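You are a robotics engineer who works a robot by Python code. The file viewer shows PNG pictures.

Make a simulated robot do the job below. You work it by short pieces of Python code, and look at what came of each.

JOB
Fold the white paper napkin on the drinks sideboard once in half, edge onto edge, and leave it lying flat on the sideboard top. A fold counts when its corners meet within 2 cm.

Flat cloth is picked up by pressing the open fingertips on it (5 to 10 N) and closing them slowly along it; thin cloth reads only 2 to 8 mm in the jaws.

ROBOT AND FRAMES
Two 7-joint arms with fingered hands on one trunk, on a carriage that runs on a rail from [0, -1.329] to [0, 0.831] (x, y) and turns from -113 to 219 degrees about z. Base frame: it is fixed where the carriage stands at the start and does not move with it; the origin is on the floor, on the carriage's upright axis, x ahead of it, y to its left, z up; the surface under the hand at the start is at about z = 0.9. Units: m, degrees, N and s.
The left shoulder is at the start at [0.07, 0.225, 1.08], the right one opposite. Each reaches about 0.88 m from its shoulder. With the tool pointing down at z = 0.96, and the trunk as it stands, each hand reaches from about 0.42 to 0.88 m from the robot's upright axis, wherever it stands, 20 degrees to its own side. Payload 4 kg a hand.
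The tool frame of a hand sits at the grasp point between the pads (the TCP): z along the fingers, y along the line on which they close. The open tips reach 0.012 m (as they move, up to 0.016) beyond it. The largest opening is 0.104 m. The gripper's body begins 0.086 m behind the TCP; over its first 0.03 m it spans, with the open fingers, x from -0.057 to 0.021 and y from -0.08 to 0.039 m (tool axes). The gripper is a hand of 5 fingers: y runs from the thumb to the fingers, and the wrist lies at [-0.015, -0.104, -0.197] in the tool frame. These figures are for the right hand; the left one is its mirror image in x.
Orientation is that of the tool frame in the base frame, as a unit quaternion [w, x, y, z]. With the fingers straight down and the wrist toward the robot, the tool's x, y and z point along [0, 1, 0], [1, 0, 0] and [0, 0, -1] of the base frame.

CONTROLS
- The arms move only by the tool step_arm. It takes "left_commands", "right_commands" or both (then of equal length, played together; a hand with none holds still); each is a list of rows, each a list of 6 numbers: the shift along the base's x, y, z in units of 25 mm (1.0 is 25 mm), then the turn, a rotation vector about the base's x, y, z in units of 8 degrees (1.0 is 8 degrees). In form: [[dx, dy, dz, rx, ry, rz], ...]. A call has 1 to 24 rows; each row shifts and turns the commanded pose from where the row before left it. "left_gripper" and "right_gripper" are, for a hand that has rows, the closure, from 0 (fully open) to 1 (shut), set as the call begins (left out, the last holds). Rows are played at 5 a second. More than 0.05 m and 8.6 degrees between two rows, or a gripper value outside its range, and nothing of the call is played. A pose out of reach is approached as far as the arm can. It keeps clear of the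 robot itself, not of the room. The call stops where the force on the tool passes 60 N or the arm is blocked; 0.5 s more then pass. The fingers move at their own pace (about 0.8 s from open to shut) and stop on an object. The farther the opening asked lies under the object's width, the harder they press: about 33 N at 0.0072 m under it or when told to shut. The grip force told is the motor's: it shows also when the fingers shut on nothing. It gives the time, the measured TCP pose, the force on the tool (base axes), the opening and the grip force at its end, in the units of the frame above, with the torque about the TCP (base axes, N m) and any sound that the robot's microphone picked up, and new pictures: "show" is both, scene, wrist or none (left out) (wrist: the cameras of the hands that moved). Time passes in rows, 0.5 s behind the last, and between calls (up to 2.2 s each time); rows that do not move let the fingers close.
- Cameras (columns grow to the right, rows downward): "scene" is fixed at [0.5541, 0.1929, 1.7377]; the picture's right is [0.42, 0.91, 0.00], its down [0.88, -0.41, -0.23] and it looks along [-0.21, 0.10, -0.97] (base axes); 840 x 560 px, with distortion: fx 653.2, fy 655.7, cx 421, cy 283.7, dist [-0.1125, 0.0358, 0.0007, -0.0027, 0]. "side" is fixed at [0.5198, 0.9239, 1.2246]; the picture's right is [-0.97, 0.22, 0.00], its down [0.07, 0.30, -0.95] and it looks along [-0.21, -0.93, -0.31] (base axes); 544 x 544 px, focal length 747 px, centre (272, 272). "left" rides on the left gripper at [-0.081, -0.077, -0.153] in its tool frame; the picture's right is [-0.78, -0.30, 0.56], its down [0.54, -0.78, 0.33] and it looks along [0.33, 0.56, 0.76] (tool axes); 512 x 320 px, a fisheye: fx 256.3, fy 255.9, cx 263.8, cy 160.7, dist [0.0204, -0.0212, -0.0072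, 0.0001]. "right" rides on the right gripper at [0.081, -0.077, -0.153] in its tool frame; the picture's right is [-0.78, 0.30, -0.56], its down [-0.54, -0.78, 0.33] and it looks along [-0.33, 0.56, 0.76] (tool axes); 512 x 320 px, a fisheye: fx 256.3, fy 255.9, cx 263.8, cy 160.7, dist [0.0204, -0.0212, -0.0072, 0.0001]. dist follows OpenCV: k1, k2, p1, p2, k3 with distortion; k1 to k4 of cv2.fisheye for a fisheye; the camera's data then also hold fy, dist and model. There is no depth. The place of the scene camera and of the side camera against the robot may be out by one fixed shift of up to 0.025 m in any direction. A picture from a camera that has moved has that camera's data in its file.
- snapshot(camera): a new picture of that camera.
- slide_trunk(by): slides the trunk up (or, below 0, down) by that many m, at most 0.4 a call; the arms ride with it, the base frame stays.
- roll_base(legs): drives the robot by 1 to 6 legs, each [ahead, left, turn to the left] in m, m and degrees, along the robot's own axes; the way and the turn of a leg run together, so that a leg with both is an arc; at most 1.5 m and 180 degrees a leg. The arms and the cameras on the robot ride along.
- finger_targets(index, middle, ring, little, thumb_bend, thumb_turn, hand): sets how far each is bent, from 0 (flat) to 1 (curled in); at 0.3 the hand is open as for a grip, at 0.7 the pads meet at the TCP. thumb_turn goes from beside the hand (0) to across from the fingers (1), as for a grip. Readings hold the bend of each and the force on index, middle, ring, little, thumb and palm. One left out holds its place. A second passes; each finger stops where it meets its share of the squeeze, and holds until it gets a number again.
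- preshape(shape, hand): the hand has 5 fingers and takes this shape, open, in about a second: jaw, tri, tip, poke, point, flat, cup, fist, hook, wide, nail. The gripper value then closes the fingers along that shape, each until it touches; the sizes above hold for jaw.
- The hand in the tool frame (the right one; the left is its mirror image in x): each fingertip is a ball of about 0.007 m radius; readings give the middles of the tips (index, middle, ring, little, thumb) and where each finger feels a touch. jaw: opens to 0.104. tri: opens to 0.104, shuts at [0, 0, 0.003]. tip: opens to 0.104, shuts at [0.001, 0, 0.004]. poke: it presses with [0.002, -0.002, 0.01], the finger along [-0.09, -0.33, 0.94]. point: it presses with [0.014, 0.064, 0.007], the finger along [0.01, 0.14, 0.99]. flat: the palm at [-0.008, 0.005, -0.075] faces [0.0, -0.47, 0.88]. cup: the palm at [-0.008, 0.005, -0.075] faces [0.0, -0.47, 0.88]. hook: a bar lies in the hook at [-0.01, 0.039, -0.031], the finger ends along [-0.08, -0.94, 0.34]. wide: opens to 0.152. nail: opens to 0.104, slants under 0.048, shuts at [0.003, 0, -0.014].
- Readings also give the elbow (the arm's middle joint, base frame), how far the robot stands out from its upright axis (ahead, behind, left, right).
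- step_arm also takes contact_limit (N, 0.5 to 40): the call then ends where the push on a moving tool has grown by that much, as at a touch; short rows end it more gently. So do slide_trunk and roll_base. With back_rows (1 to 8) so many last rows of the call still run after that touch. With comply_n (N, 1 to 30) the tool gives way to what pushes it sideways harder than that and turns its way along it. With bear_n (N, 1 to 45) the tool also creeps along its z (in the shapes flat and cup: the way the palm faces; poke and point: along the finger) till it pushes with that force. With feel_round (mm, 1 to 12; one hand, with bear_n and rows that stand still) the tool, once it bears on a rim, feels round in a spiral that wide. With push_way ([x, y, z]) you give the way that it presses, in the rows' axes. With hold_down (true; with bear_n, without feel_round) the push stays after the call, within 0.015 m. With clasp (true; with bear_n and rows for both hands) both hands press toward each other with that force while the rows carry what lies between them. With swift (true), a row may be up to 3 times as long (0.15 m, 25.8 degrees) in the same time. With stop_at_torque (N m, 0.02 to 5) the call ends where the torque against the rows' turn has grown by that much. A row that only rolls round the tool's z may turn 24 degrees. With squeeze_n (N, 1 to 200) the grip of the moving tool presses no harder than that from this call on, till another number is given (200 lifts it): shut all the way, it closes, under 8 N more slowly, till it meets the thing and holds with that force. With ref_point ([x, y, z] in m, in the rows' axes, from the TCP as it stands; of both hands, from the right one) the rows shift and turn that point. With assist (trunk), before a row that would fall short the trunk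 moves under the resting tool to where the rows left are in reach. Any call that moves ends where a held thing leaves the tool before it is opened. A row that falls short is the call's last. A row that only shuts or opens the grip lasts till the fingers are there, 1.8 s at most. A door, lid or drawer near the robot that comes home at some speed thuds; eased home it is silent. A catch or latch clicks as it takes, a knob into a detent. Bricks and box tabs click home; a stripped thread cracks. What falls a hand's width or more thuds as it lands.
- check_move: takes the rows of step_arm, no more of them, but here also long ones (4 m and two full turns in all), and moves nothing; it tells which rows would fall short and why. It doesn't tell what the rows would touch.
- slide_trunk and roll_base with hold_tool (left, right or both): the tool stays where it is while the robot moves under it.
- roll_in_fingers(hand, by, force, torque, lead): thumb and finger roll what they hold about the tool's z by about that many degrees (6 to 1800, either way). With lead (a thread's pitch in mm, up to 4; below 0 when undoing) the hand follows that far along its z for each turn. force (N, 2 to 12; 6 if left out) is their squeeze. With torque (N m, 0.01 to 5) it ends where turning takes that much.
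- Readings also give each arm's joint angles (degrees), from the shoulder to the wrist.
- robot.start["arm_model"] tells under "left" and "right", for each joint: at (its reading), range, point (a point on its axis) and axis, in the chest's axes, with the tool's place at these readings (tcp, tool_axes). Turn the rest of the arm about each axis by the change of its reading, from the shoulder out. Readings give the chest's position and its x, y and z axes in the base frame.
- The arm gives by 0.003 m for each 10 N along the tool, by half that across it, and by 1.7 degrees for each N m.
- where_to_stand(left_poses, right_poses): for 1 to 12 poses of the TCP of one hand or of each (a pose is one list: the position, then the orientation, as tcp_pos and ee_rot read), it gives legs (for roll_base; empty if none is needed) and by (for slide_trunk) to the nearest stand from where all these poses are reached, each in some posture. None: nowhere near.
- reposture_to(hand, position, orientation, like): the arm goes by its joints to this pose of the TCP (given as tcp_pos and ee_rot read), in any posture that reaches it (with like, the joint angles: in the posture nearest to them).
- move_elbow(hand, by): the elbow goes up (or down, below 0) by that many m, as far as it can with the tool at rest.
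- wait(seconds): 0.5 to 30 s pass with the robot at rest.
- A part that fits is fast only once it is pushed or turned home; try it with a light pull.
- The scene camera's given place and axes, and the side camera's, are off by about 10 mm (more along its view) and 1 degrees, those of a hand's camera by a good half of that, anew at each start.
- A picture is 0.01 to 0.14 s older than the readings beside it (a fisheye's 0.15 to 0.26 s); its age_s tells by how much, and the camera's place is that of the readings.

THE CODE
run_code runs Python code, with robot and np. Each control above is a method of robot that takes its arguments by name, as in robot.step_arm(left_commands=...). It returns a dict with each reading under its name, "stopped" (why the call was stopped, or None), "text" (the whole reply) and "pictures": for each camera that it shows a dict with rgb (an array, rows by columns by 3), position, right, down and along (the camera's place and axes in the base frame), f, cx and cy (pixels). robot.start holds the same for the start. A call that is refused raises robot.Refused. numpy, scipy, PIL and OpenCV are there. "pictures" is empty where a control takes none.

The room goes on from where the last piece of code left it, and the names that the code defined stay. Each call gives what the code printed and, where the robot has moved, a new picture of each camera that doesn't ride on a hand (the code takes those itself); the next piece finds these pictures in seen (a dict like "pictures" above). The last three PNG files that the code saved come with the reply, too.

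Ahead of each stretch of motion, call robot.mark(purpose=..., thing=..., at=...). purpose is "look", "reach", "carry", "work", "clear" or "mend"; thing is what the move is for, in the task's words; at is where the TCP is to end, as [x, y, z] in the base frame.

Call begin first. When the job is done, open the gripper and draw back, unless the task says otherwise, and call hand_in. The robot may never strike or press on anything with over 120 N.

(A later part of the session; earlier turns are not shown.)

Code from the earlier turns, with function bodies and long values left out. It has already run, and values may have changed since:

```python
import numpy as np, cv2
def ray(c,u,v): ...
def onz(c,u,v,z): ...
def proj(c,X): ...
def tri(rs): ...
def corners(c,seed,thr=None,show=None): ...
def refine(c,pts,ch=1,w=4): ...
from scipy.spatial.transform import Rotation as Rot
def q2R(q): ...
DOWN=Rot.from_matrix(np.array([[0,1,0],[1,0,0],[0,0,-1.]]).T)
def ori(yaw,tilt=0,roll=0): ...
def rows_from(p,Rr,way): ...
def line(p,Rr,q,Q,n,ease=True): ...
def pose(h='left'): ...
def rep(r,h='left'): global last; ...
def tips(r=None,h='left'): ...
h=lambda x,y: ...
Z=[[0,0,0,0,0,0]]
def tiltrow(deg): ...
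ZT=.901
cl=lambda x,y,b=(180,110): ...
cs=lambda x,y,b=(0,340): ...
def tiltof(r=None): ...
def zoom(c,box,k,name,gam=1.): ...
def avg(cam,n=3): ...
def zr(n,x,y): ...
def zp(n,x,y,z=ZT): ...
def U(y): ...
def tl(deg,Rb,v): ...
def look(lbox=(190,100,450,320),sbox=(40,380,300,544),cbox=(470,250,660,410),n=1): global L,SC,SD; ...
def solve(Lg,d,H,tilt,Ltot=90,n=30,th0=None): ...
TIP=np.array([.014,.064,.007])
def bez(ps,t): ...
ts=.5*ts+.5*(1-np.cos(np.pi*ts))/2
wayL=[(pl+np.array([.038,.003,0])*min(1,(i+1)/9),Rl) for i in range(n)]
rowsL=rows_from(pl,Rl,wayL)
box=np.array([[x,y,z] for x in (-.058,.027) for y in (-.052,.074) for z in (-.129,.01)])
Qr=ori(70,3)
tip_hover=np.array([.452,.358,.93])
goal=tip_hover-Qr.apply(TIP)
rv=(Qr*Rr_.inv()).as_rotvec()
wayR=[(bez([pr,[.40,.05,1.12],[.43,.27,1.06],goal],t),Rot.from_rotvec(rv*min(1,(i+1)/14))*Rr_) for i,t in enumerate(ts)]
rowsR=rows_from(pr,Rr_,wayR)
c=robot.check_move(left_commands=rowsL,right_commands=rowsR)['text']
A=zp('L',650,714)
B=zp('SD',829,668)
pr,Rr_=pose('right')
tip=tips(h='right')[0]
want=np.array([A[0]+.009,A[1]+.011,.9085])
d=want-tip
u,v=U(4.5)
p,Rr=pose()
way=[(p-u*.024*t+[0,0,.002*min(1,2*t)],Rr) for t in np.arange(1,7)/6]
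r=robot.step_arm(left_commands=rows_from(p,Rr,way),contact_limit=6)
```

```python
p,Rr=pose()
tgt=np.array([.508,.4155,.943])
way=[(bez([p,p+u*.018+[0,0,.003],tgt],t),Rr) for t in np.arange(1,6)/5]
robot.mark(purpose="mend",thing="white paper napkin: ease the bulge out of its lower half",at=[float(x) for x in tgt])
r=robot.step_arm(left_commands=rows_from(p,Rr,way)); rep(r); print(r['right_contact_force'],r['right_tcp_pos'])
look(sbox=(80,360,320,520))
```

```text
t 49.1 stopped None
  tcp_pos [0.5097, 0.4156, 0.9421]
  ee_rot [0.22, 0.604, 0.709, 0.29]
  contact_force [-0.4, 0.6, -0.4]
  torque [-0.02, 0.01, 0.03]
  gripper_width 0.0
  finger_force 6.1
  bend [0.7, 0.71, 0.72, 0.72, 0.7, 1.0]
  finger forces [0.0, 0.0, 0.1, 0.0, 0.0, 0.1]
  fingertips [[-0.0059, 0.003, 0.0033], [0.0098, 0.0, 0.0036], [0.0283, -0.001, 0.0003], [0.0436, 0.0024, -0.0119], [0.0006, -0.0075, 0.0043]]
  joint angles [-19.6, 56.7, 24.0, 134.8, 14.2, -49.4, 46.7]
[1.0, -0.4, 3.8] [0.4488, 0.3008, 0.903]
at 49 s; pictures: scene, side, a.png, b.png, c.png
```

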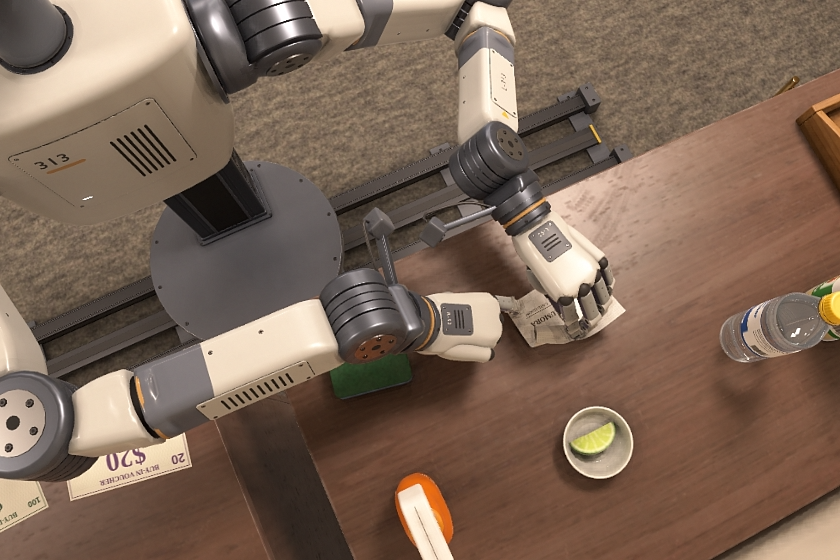

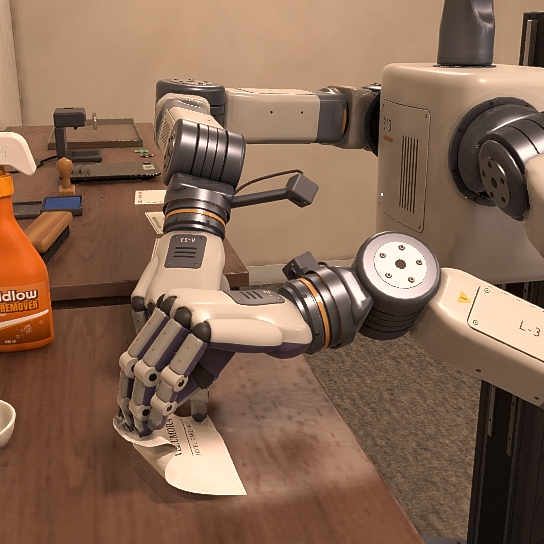

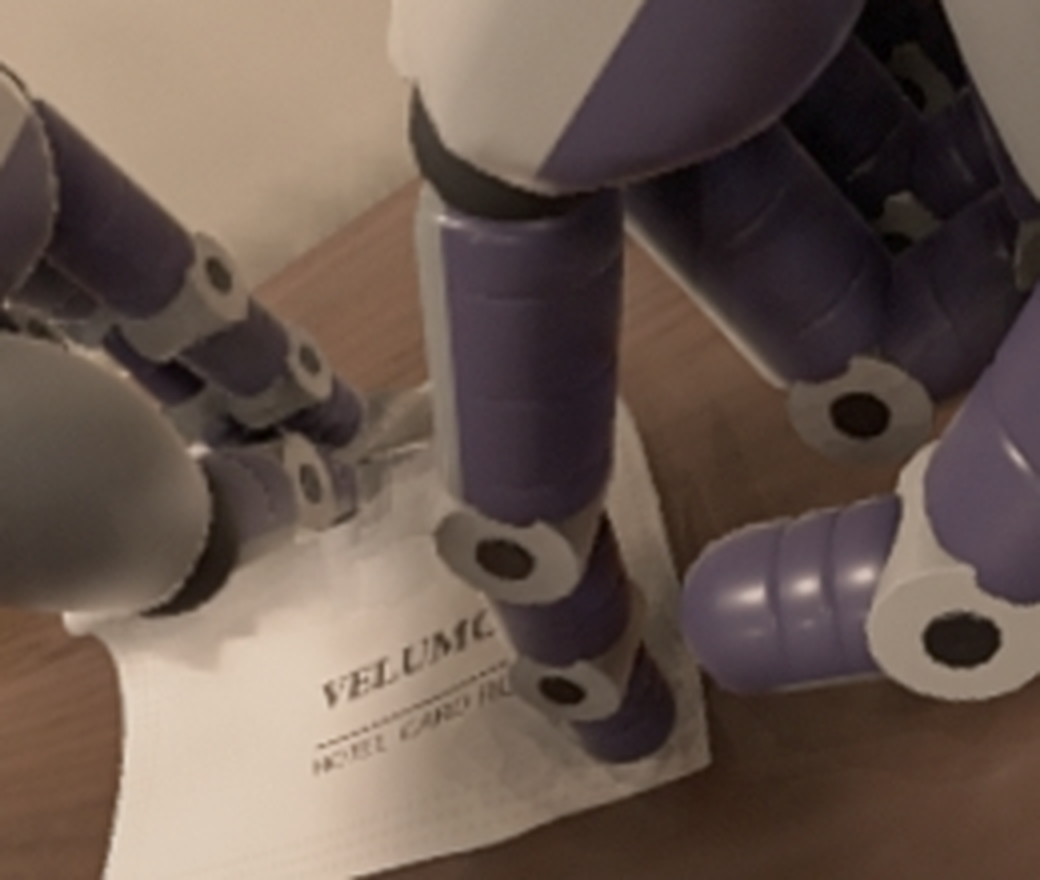

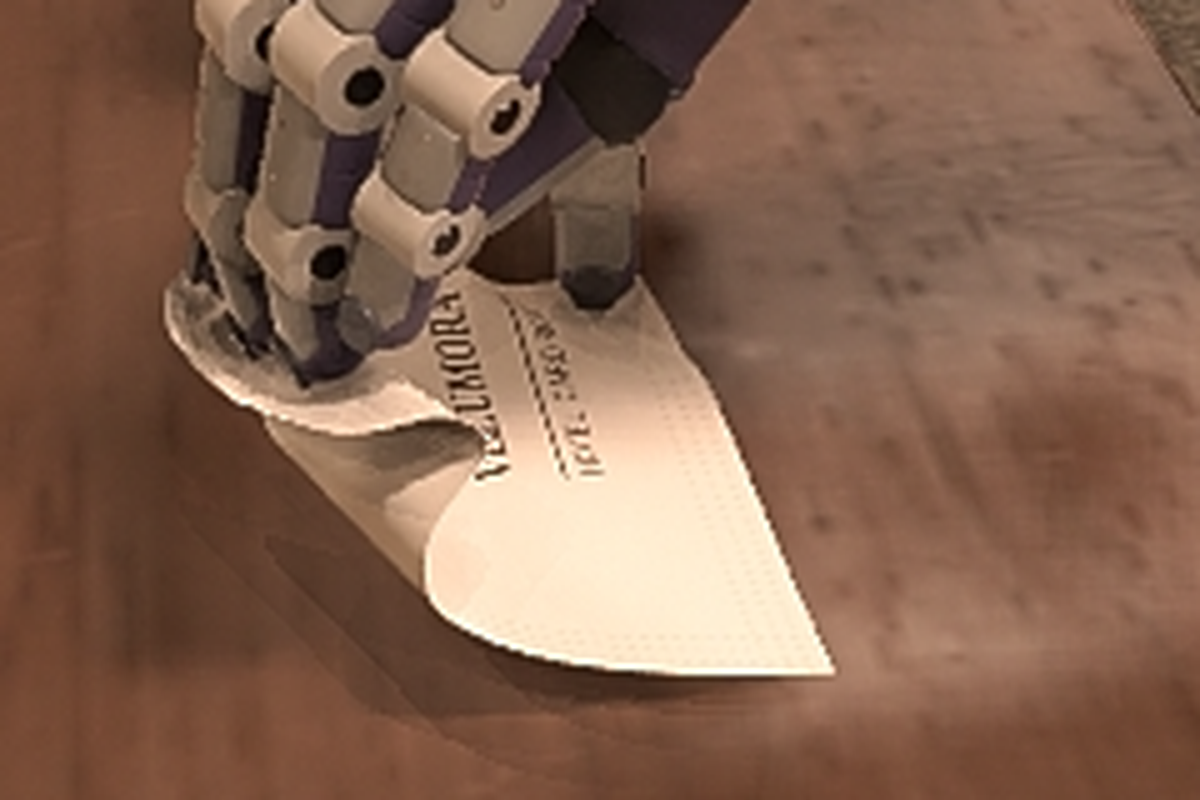

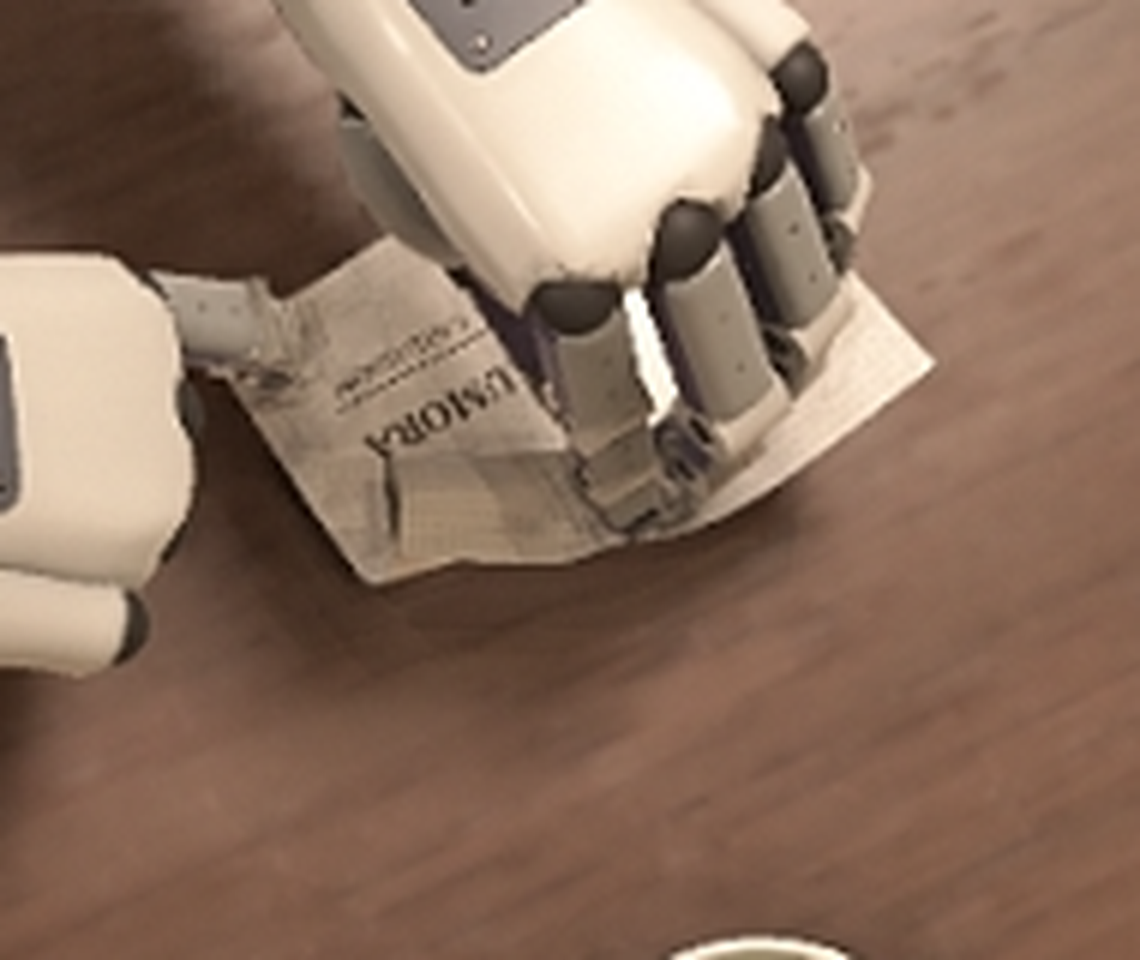

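```python
B=zp('SD',835,673);A=zp('L',712,763);print(A,B,np.linalg.norm(A-B))
yw=np.degrees(np.arctan2(-(B-A)[0],(B-A)[1]));print(yw);u,v=U(yw)
def profile(pts,B,u,v):
    prof=[]
    for a in pts:
        o,d=zr('SD',*a); X=o+d*((B-o)@v)/(d@v); prof.append([(X-B)@u,X[2]-ZT])
    prof=np.array(prof)*1000;print(np.c_[prof,np.r_[0,np.cumsum(np.linalg.norm(np.diff(prof,axis=0),axis=1))]].round(1))
profile([(835,673),(720,676),(620,670),(540,656),(470,630),(437,608),(426,580),(430,535),(455,495),(478,460),(476,432),(450,420),(400,425),(340,434),(290,426),(245,404)],B,u,v)
SDh=avg('side',3); zoom(SDh,(105,400,255,505),8,'a.png')
RC=avg('right',1); zoom(RC,(100,40,400,260),4,'b.png',.8)
SCh=avg('scene',3); zoom(SCh,(505,275,635,355),9,'c.png')
```

```text
[0.4466 0.3517 0.901 ] [0.4365 0.4765 0.901 ] 0.12517947492626366
4.659929746151305
[[  0.    0.    0. ]
 [ 16.8   3.   17. ]
 [ 31.    6.9  31.8]
 [ 42.2  11.5  43.9]
 [ 51.7  17.6  55.2]
 [ 56.   21.9  61.3]
 [ 57.3  26.6  66.2]
 [ 56.5  33.4  73.1]
 [ 52.9  38.9  79.7]
 [ 49.5  43.7  85.5]
 [ 49.6  48.   89.8]
 [ 53.   50.5  94. ]
 [ 59.7  50.9 100.7]
 [ 67.7  51.  108.7]
 [ 74.2  53.4 115.6]
 [ 79.9  57.7 122.7]]
at 49 s; pictures: a.png, b.png, c.png
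```

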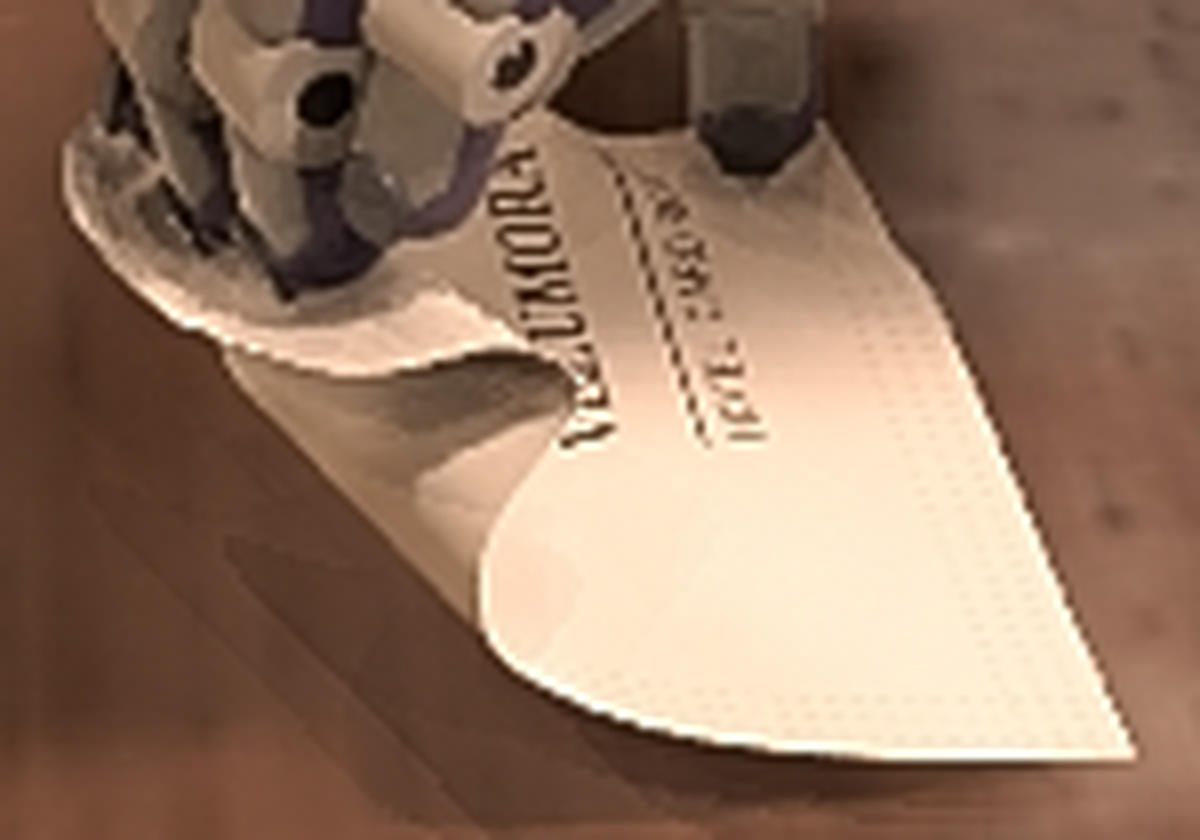

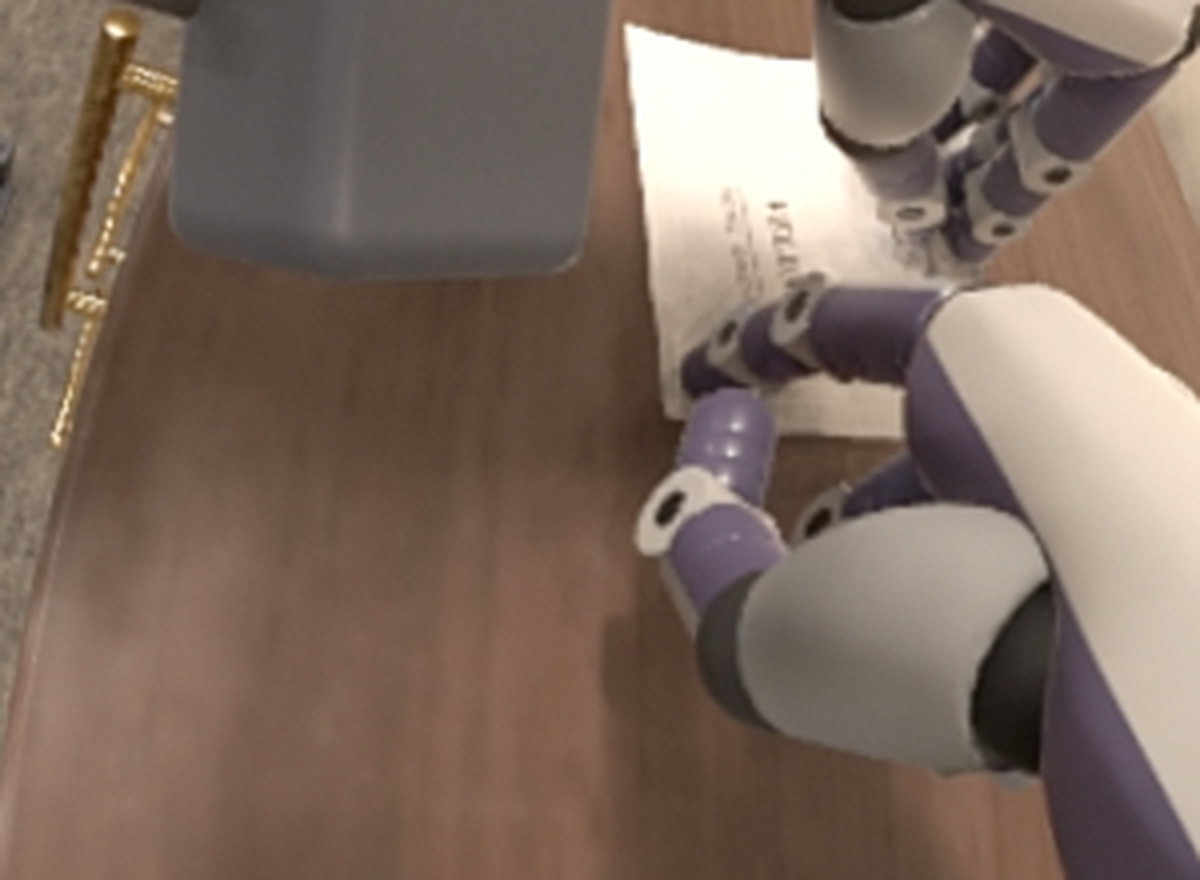

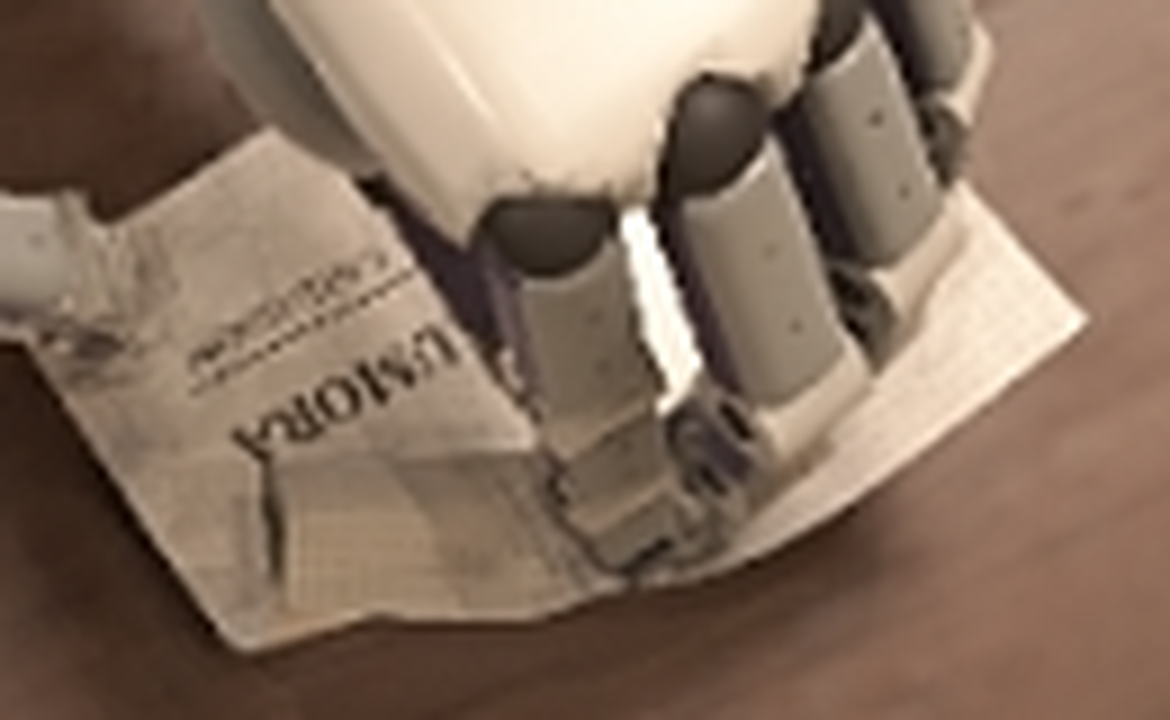

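```python
def seg(a,b,c,d):
    t=np.linspace(0,1,15)[:,None]
    X=a+(b-a)*t;Y=c+(d-c)*t
    return np.linalg.norm(X[:,None]-Y[None],axis=2).min()
def caps(p,Q,hand,shape):
    m=np.array([-1 if hand=='left' else 1,1,1])
    C=[('cam',[.081,-.077,-.153],[.092,-.095,-.178],.026),('bracket',[.085,-.09,-.17],[0,-.075,-.15],.011),
       ('flange',[-.015,-.058,-.135],[-.015,-.07,-.152],.04),('wrist',[-.035,-.104,-.197],[.005,-.104,-.197],.048),
       ('palmI',[.004,.022,-.085],[0,-.04,-.125],.02),('palmL',[-.038,.02,-.088],[-.035,-.04,-.125],.02),
       ('thenar',[.004,-.035,-.10],[.003,-.035,-.07],.02)]
    if shape=='point': C+=[('index',[.012,.04,-.075],[.014,.063,0],.01),('thumb',[.012,-.02,-.06],[.018,.031,-.026],.011),('fist',[-.01,.025,-.035],[-.042,.02,-.045],.015)]
    else: C+=[('index1',[.006,.03,-.08],[.006,.03,-.03],.011),('index2',[.006,.03,-.03],[.006,.008,.004],.009),('thumb',[0,-.035,-.06],[0,-.01,.003],.011),('little',[-.044,.03,-.08],[-.043,.01,-.012],.012)]
    return [(n,p+Q.apply(np.array(a)*m),p+Q.apply(np.array(b)*m),rr) for n,a,b,rr in C]
def clear(pl,Ql,pr,Qr,rs='point'):
    return min((round(float(seg(a,b,c,d)-r1-r2),3),n1,n2) for n1,a,b,r1 in caps(pl,Ql,'left','jaw') for n2,c,d,r2 in caps(pr,Qr,'right',rs))
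pr,Qr=pose('right');p,Rr=pose()
print('now',clear(p,Rr,pr,Qr))
for yaw in (10,4.7,0):
  for roll in (0,-10,-15):
    print(yaw,roll,[clear(np.array([.53,.42,z]),ori(yaw,t,roll),pr,Qr) for t,z in [(35,.955),(20,.955),(10,.93),(0,.93),(-15,.93)]])
print(ori(0,0,-10).apply([0,0,-1]))
```

```text
now (0.01, 'cam', 'cam')
10 0 [(0.005, 'cam', 'cam'), (0.029, 'cam', 'flange'), (0.024, 'cam', 'palmI'), (0.042, 'cam', 'flange'), (0.064, 'thumb', 'index')]
10 -10 [(0.031, 'cam', 'cam'), (0.054, 'cam', 'palmI'), (0.048, 'cam', 'palmI'), (0.064, 'thumb', 'index'), (0.064, 'thumb', 'index')]
10 -15 [(0.046, 'cam', 'cam'), (0.064, 'thenar', 'index'), (0.059, 'cam', 'palmI'), (0.064, 'thumb', 'index'), (0.064, 'thumb', 'index')]
4.7 0 [(0.016, 'cam', 'cam'), (0.037, 'cam', 'palmI'), (0.029, 'cam', 'palmI'), (0.044, 'cam', 'palmI'), (0.065, 'cam', 'palmL')]
4.7 -10 [(0.046, 'cam', 'cam'), (0.062, 'cam', 'palmI'), (0.053, 'cam', 'palmI'), (0.064, 'thumb', 'index'), (0.065, 'thumb', 'index')]
4.7 -15 [(0.06, 'thenar', 'index'), (0.069, 'thenar', 'index'), (0.064, 'thumb', 'index'), (0.064, 'thumb', 'index'), (0.065, 'thumb', 'index')]
0 0 [(0.029, 'cam', 'cam'), (0.045, 'cam', 'cam'), (0.034, 'cam', 'palmI'), (0.046, 'cam', 'palmI'), (0.065, 'cam', 'palmL')]
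0 -10 [(0.06, 'thenar', 'index'), (0.068, 'thenar', 'index'), (0.059, 'cam', 'palmI'), (0.065, 'thumb', 'index'), (0.065, 'thumb', 'index')]
0 -15 [(0.066, 'thenar', 'index'), (0.072, 'thumb', 'index'), (0.065, 'thumb', 'index'), (0.065, 'thumb', 'index'), (0.065, 'thumb', 'index')]
[0.     0.1736 0.9848]
at 49 s; pictures: none, as the robot has not moved
```

```python
def eul(Q):
    e=(Q*DOWN.inv()).as_euler('ZYX',degrees=True); return np.array([e[0],-e[1],e[2]])
p,Rr=pose();print(eul(Rr))
e=eul(Rr)
Q1=ori(8,32,-1); p1=np.array([.519,.4165,.929])
robot.mark(purpose="mend",thing="white paper napkin: set it down to take its raised edge instead of the ridge",at=[.519,.4165,.929])
r=robot.step_arm(left_commands=rows_from(p,Rr,line(p,Rr,p1,Q1,4,False))); rep(r)
p,Rr=pose()
Q2=ori(4.7,20,-6); p2=np.array([.522,.419,.962])
way=[(p,Rr),(p+[-.001,0,.002],Rr)]+[(bez([p+[-.001,0,.002],p+[-.005,0,.02],p2],t),Rot.from_rotvec((Q2*Rr.inv()).as_rotvec()*t)*Rr) for t in np.arange(1,6)/5]
robot.mark(purpose="mend",thing="white paper napkin: let go of the ridge to take the edge itself",at=[float(x) for x in p2])
r=robot.step_arm(left_commands=rows_from(p,Rr,way),left_gripper=.74); rep(r); print(r['right_contact_force'])
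look(sbox=(60,360,300,520))
```

```text
[ 7.9791 42.6083  2.9876]
t 50.3 stopped None
  tcp_pos [0.5196, 0.4154, 0.9315]
  ee_rot [0.186, 0.632, 0.724, 0.204]
  contact_force [-0.4, -0.7, 0.4]
  torque [-0.03, 0.0, 0.04]
  gripper_width 0.0
  finger_force 6.0
  bend [0.7, 0.71, 0.72, 0.72, 0.7, 1.0]
  finger forces [0.0, 0.0, 0.0, 0.0, 0.1, 0.1]
  fingertips [[-0.0059, 0.003, 0.0033], [0.0098, 0.0, 0.0036], [0.0283, -0.001, 0.0003], [0.0436, 0.0024, -0.0119], [0.0006, -0.0075, 0.0043]]
  joint angles [-18.7, 66.9, 23.8, 129.9, 30.0, -52.0, 47.4]
t 52.8 stopped None
  tcp_pos [0.5223, 0.4202, 0.958]
  ee_rot [0.155, 0.672, 0.718, 0.094]
  contact_force [0.8, 0.3, -0.6]
  torque [-0.01, 0.0, -0.02]
  gripper_width 0.0277
  finger_force 0.1
  bend [0.6, 0.6, 0.59, 0.6, 0.59, 1.0]
  finger forces [0.1, 0.1, 0.1, 0.1, 0.0, 0.1]
  fingertips [[-0.0058, 0.0201, 0.0038], [0.0111, 0.0218, 0.0039], [0.0282, 0.021, -0.0003], [0.0427, 0.0227, -0.0129], [0.0001, -0.0222, 0.0029]]
  joint angles [-18.1, 78.6, 30.2, 121.5, 60.0, -54.1, 37.5]
[-0.2, 0.6, 3.3]
at 53 s; pictures: scene, side, a.png, b.png, c.png
```

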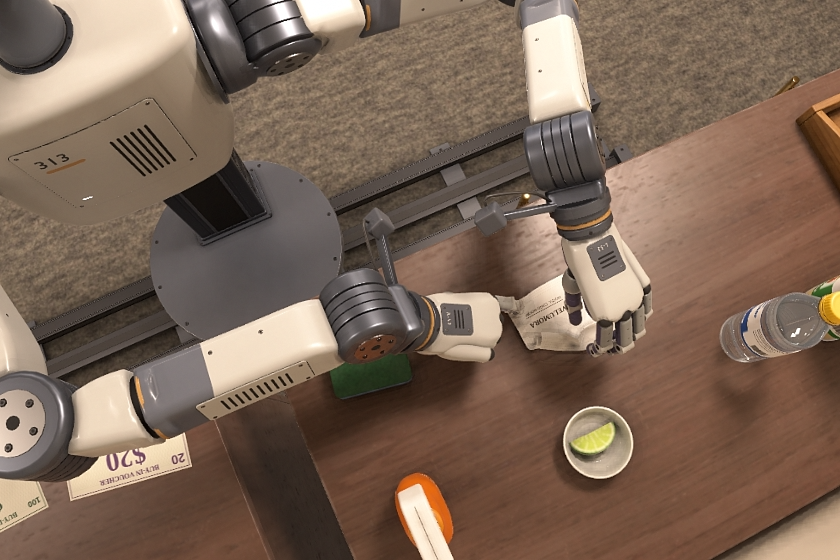

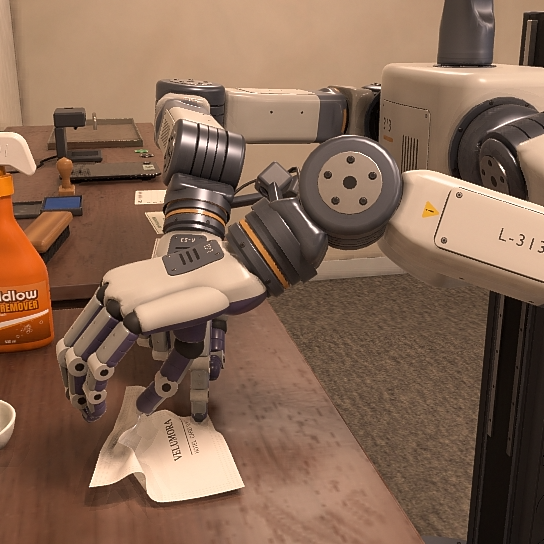

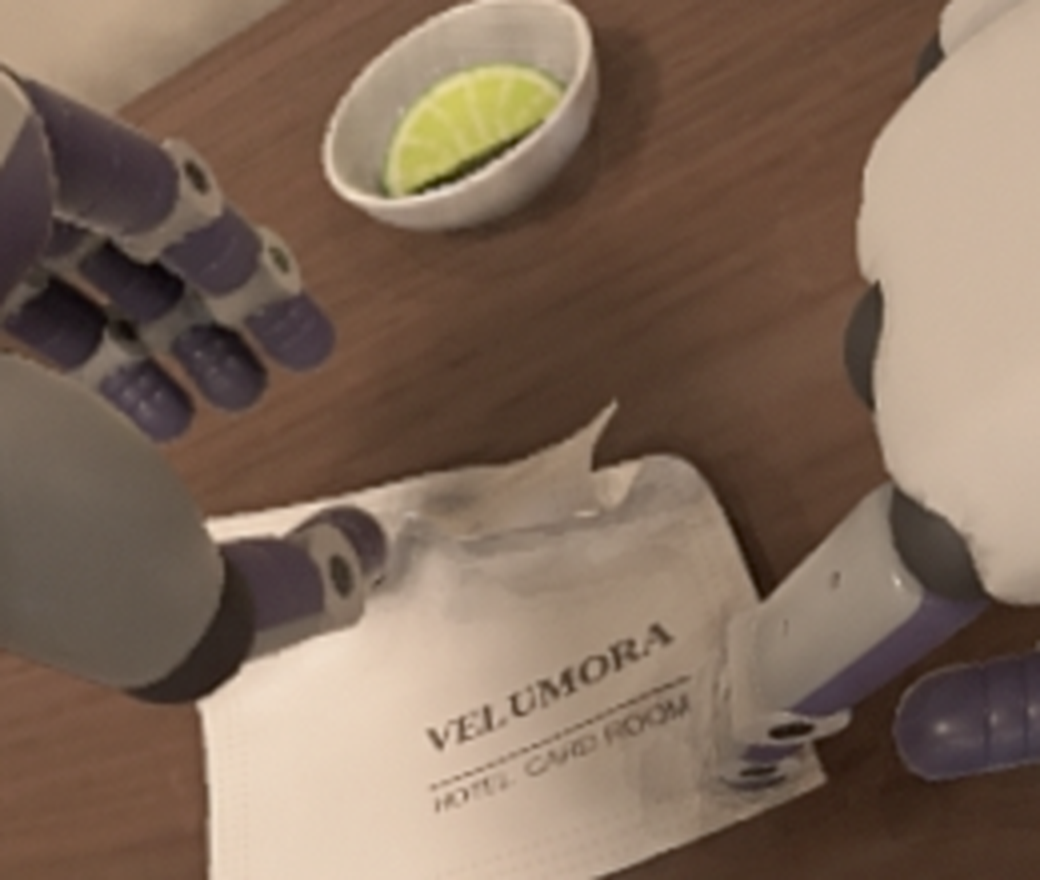

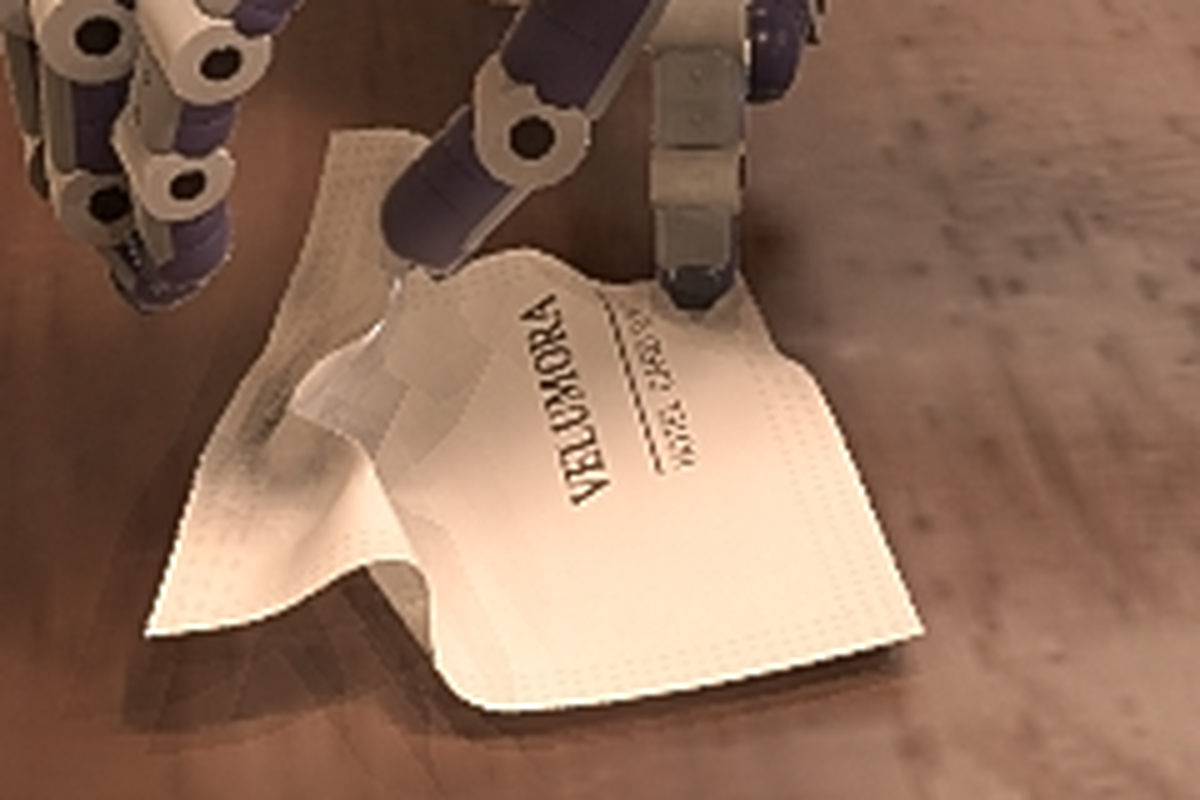

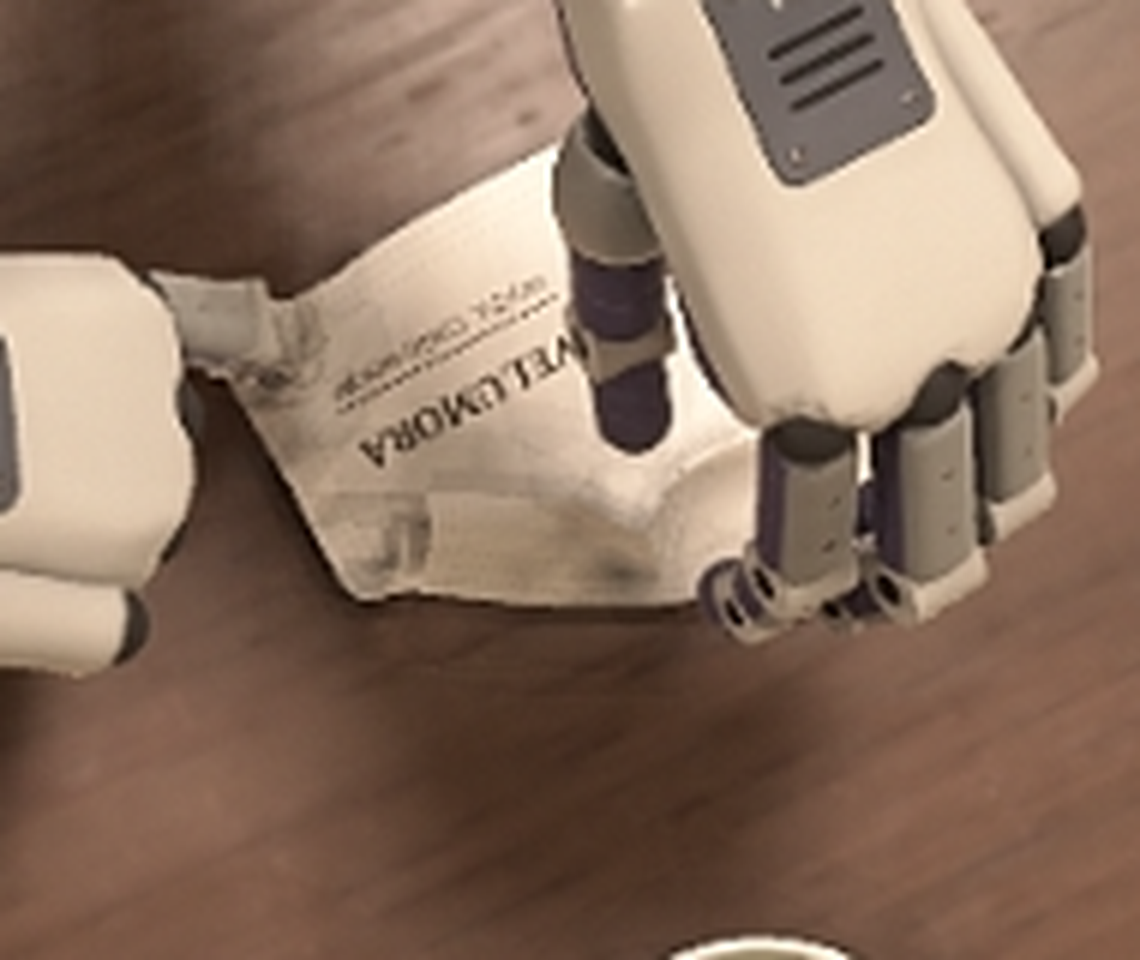

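```python
def curve(n1,pts1,n2,pts2):
    P2=np.array(pts2,float); t=np.linspace(0,len(P2)-1,150)
    D=[zr(n2,np.interp(x,range(len(P2)),P2[:,0]),np.interp(x,range(len(P2)),P2[:,1])) for x in t]
    out=[]
    for a in pts1:
        r1=zr(n1,*a); res=[tri([r1,r2]) for r2 in D]; j=np.argmin([x[1][0] for x in res]); out.append(np.r_[res[j][0],res[j][1][0]])
    return np.array(out)
side_edge=[(331,131),(310,220),(285,310),(265,352),(235,400),(200,462),(175,550),(145,636)]
print(curve('SC',[(420,594),(480,601),(560,606),(640,606),(695,603)],'SD',side_edge))
print(curve('L',[(616,400),(570,435),(505,465),(430,472),(350,492),(280,508),(210,519)],'SD',side_edge))
print('dimple',tri([zr('SD',293,408),zr('SC',648,528)]))
print('ridge',curve('SC',[(432,492),(520,493),(580,505),(640,528),(680,480),(740,455)],'SD',[(425,135),(410,270),(380,325),(320,365),(293,408),(350,440),(385,490),(415,565)]))
print(tips())
```

```text
[[0.5161 0.3613 0.9313 0.0001]
 [0.5221 0.3749 0.9185 0.    ]
 [0.5301 0.3915 0.9116 0.0001]
 [0.5374 0.4079 0.9083 0.    ]
 [0.5419 0.4209 0.9012 0.    ]]
[[0.5157 0.3646 0.9344 0.    ]
 [0.5208 0.3769 0.924  0.0001]
 [0.5382 0.398  0.9011 0.    ]
 [0.5373 0.4123 0.9109 0.    ]
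 [0.5401 0.4321 0.9121 0.    ]
 [0.5432 0.4507 0.9129 0.    ]
 [0.5446 0.4679 0.9177 0.0002]]
dimple (array([0.5235, 0.4141, 0.9191]), [np.float64(0.0003777284809061845), np.float64(0.0003777284809062877)])
ridge [[0.4992 0.3709 0.9411 0.0002]
 [0.5059 0.3916 0.9244 0.    ]
 [0.5126 0.4075 0.9039 0.    ]
 [0.5231 0.4128 0.9184 0.    ]
 [0.5179 0.4246 0.921  0.    ]
 [0.519  0.4362 0.9287 0.    ]]
[[0.5427 0.4157 0.9619]
 [0.5435 0.4327 0.9608]
 [0.5405 0.4499 0.9628]
 [0.537  0.4654 0.9737]
 [0.5025 0.4183 0.9477]]
at 53 s; pictures: none, as the robot has not moved
```

```python
YAW=4.7;u,v=U(YAW)
p,Rr=pose()
Qg=ori(YAW,-30,0)
ftip=np.array([.0025,.024,.004])
pg=np.array([.556,.430,.9085])-Qg.apply(ftip);print(pg)
rv=(Qg*Rr.inv()).as_rotvec()
n=11
way=[(bez([p,[pg[0]+.002,pg[1],.96],pg+[0,0,.008]],t),Rot.from_rotvec(rv*min(1,t*n/9))*Rr) for t in np.arange(1,n+1)/n]
for q,Q in way: print(q,q+Q.apply(ftip),q+Q.apply([0,-.024,.003]),clear(q,Q,pr,Qr))
rows=rows_from(p,Rr,way)
c=robot.check_move(left_commands=rows)['text'];print(c)
if 'short' not in c:
    robot.mark(purpose="reach",thing="raised far edge of the white paper napkin",at=[float(x) for x in pg])
    r=robot.step_arm(left_commands=rows,left_gripper=.68); rep(r)
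    p,Rr=pose()
    r=robot.step_arm(left_commands=rows_from(p,Rr,line(p,Rr,pg-[0,0,.003],Qg,6,False)),contact_limit=2.5); rep(r); print(tips())
    look(sbox=(40,360,280,520))
```

```text
[0.5375 0.426  0.924 ]
[0.5253 0.4212 0.9581] [0.5493 0.4253 0.9601] [0.5029 0.4191 0.9492] (0.061, 'cam', 'palmI')
[0.5279 0.4221 0.9577] [0.552  0.4261 0.9573] [0.5048 0.4201 0.951 ] (0.066, 'cam', 'flange')
[0.5302 0.4229 0.9569] [0.5542 0.4269 0.9541] [0.5065 0.421  0.9524] (0.071, 'cam', 'flange')
[0.5323 0.4236 0.9555] [0.5559 0.4276 0.9504] [0.5082 0.4217 0.9534] (0.076, 'cam', 'flange')
[0.534  0.4243 0.9536] [0.557  0.4282 0.9463] [0.5098 0.4224 0.9539] (0.077, 'thumb', 'index')
[0.5353 0.4248 0.9512] [0.5575 0.4287 0.9417] [0.5114 0.4229 0.9539] (0.078, 'thumb', 'index')
[0.5364 0.4252 0.9484] [0.5576 0.4292 0.9368] [0.5128 0.4234 0.9533] (0.079, 'thumb', 'index')
[0.5371 0.4255 0.945 ] [0.5571 0.4295 0.9314] [0.5141 0.4237 0.9522] (0.079, 'thumb', 'index')
[0.5376 0.4258 0.9412] [0.5561 0.4298 0.9257] [0.5154 0.424  0.9506] (0.078, 'thumb', 'index')
[0.5377 0.4259 0.9368] [0.5562 0.43   0.9213] [0.5155 0.4241 0.9462] (0.077, 'thumb', 'index')
[0.5375 0.426  0.932 ] [0.556  0.43   0.9165] [0.5153 0.4241 0.9414] (0.076, 'thumb', 'index')
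every row is in reach
left fingertips at the last pose, as now bent (base frame): [[0.553, 0.421, 0.919], [0.552, 0.438, 0.919], [0.553, 0.455, 0.922], [0.559, 0.471, 0.931], [0.516, 0.424, 0.941]]
t 55.3 stopped None
  tcp_pos [0.5369, 0.4273, 0.9325]
  ee_rot [-0.175, 0.654, 0.71, -0.193]
  contact_force [0.5, 0.2, 0.0]
  torque [0.02, 0.02, -0.02]
  gripper_width 0.0331
  finger_force 0.0
  bend [0.57, 0.57, 0.57, 0.57, 0.57, 1.0]
  finger forces [0.0, 0.0, 0.1, 0.0, 0.0, 0.0]
  fingertips [[-0.0058, 0.0227, 0.004], [0.0108, 0.0238, 0.0034], [0.0277, 0.0237, 0.0005], [0.0428, 0.0256, -0.0115], [-0.0002, -0.0238, 0.0032]]
  joint angles [-44.7, 127.5, 31.6, 81.2, 117.4, -69.8, 16.9]
t 57.0 stopped None
  tcp_pos [0.5368, 0.4226, 0.9211]
  ee_rot [-0.173, 0.654, 0.71, -0.192]
  contact_force [0.8, 0.3, 1.9]
  torque [-0.04, -0.03, -0.02]
  gripper_width 0.033
  finger_force 0.1
  bend [0.58, 0.57, 0.57, 0.57, 0.57, 1.0]
  finger forces [1.6, 0.3, 0.0, 0.0, 0.0, 0.1]
  fingertips [[-0.0058, 0.0227, 0.004], [0.0108, 0.0238, 0.0034], [0.0277, 0.0237, 0.0005], [0.0428, 0.0256, -0.0115], [-0.0002, -0.0238, 0.0032]]
  joint angles [-45.7, 127.5, 31.4, 81.8, 117.0, -68.3, 17.5]
[[0.5549 0.4182 0.9063]
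 [0.5548 0.4349 0.9062]
 [0.5547 0.4518 0.9087]
 [0.5611 0.4676 0.918 ]
 [0.5147 0.4206 0.9302]]
at 57 s; pictures: scene, side, a.png, b.png, c.png
```

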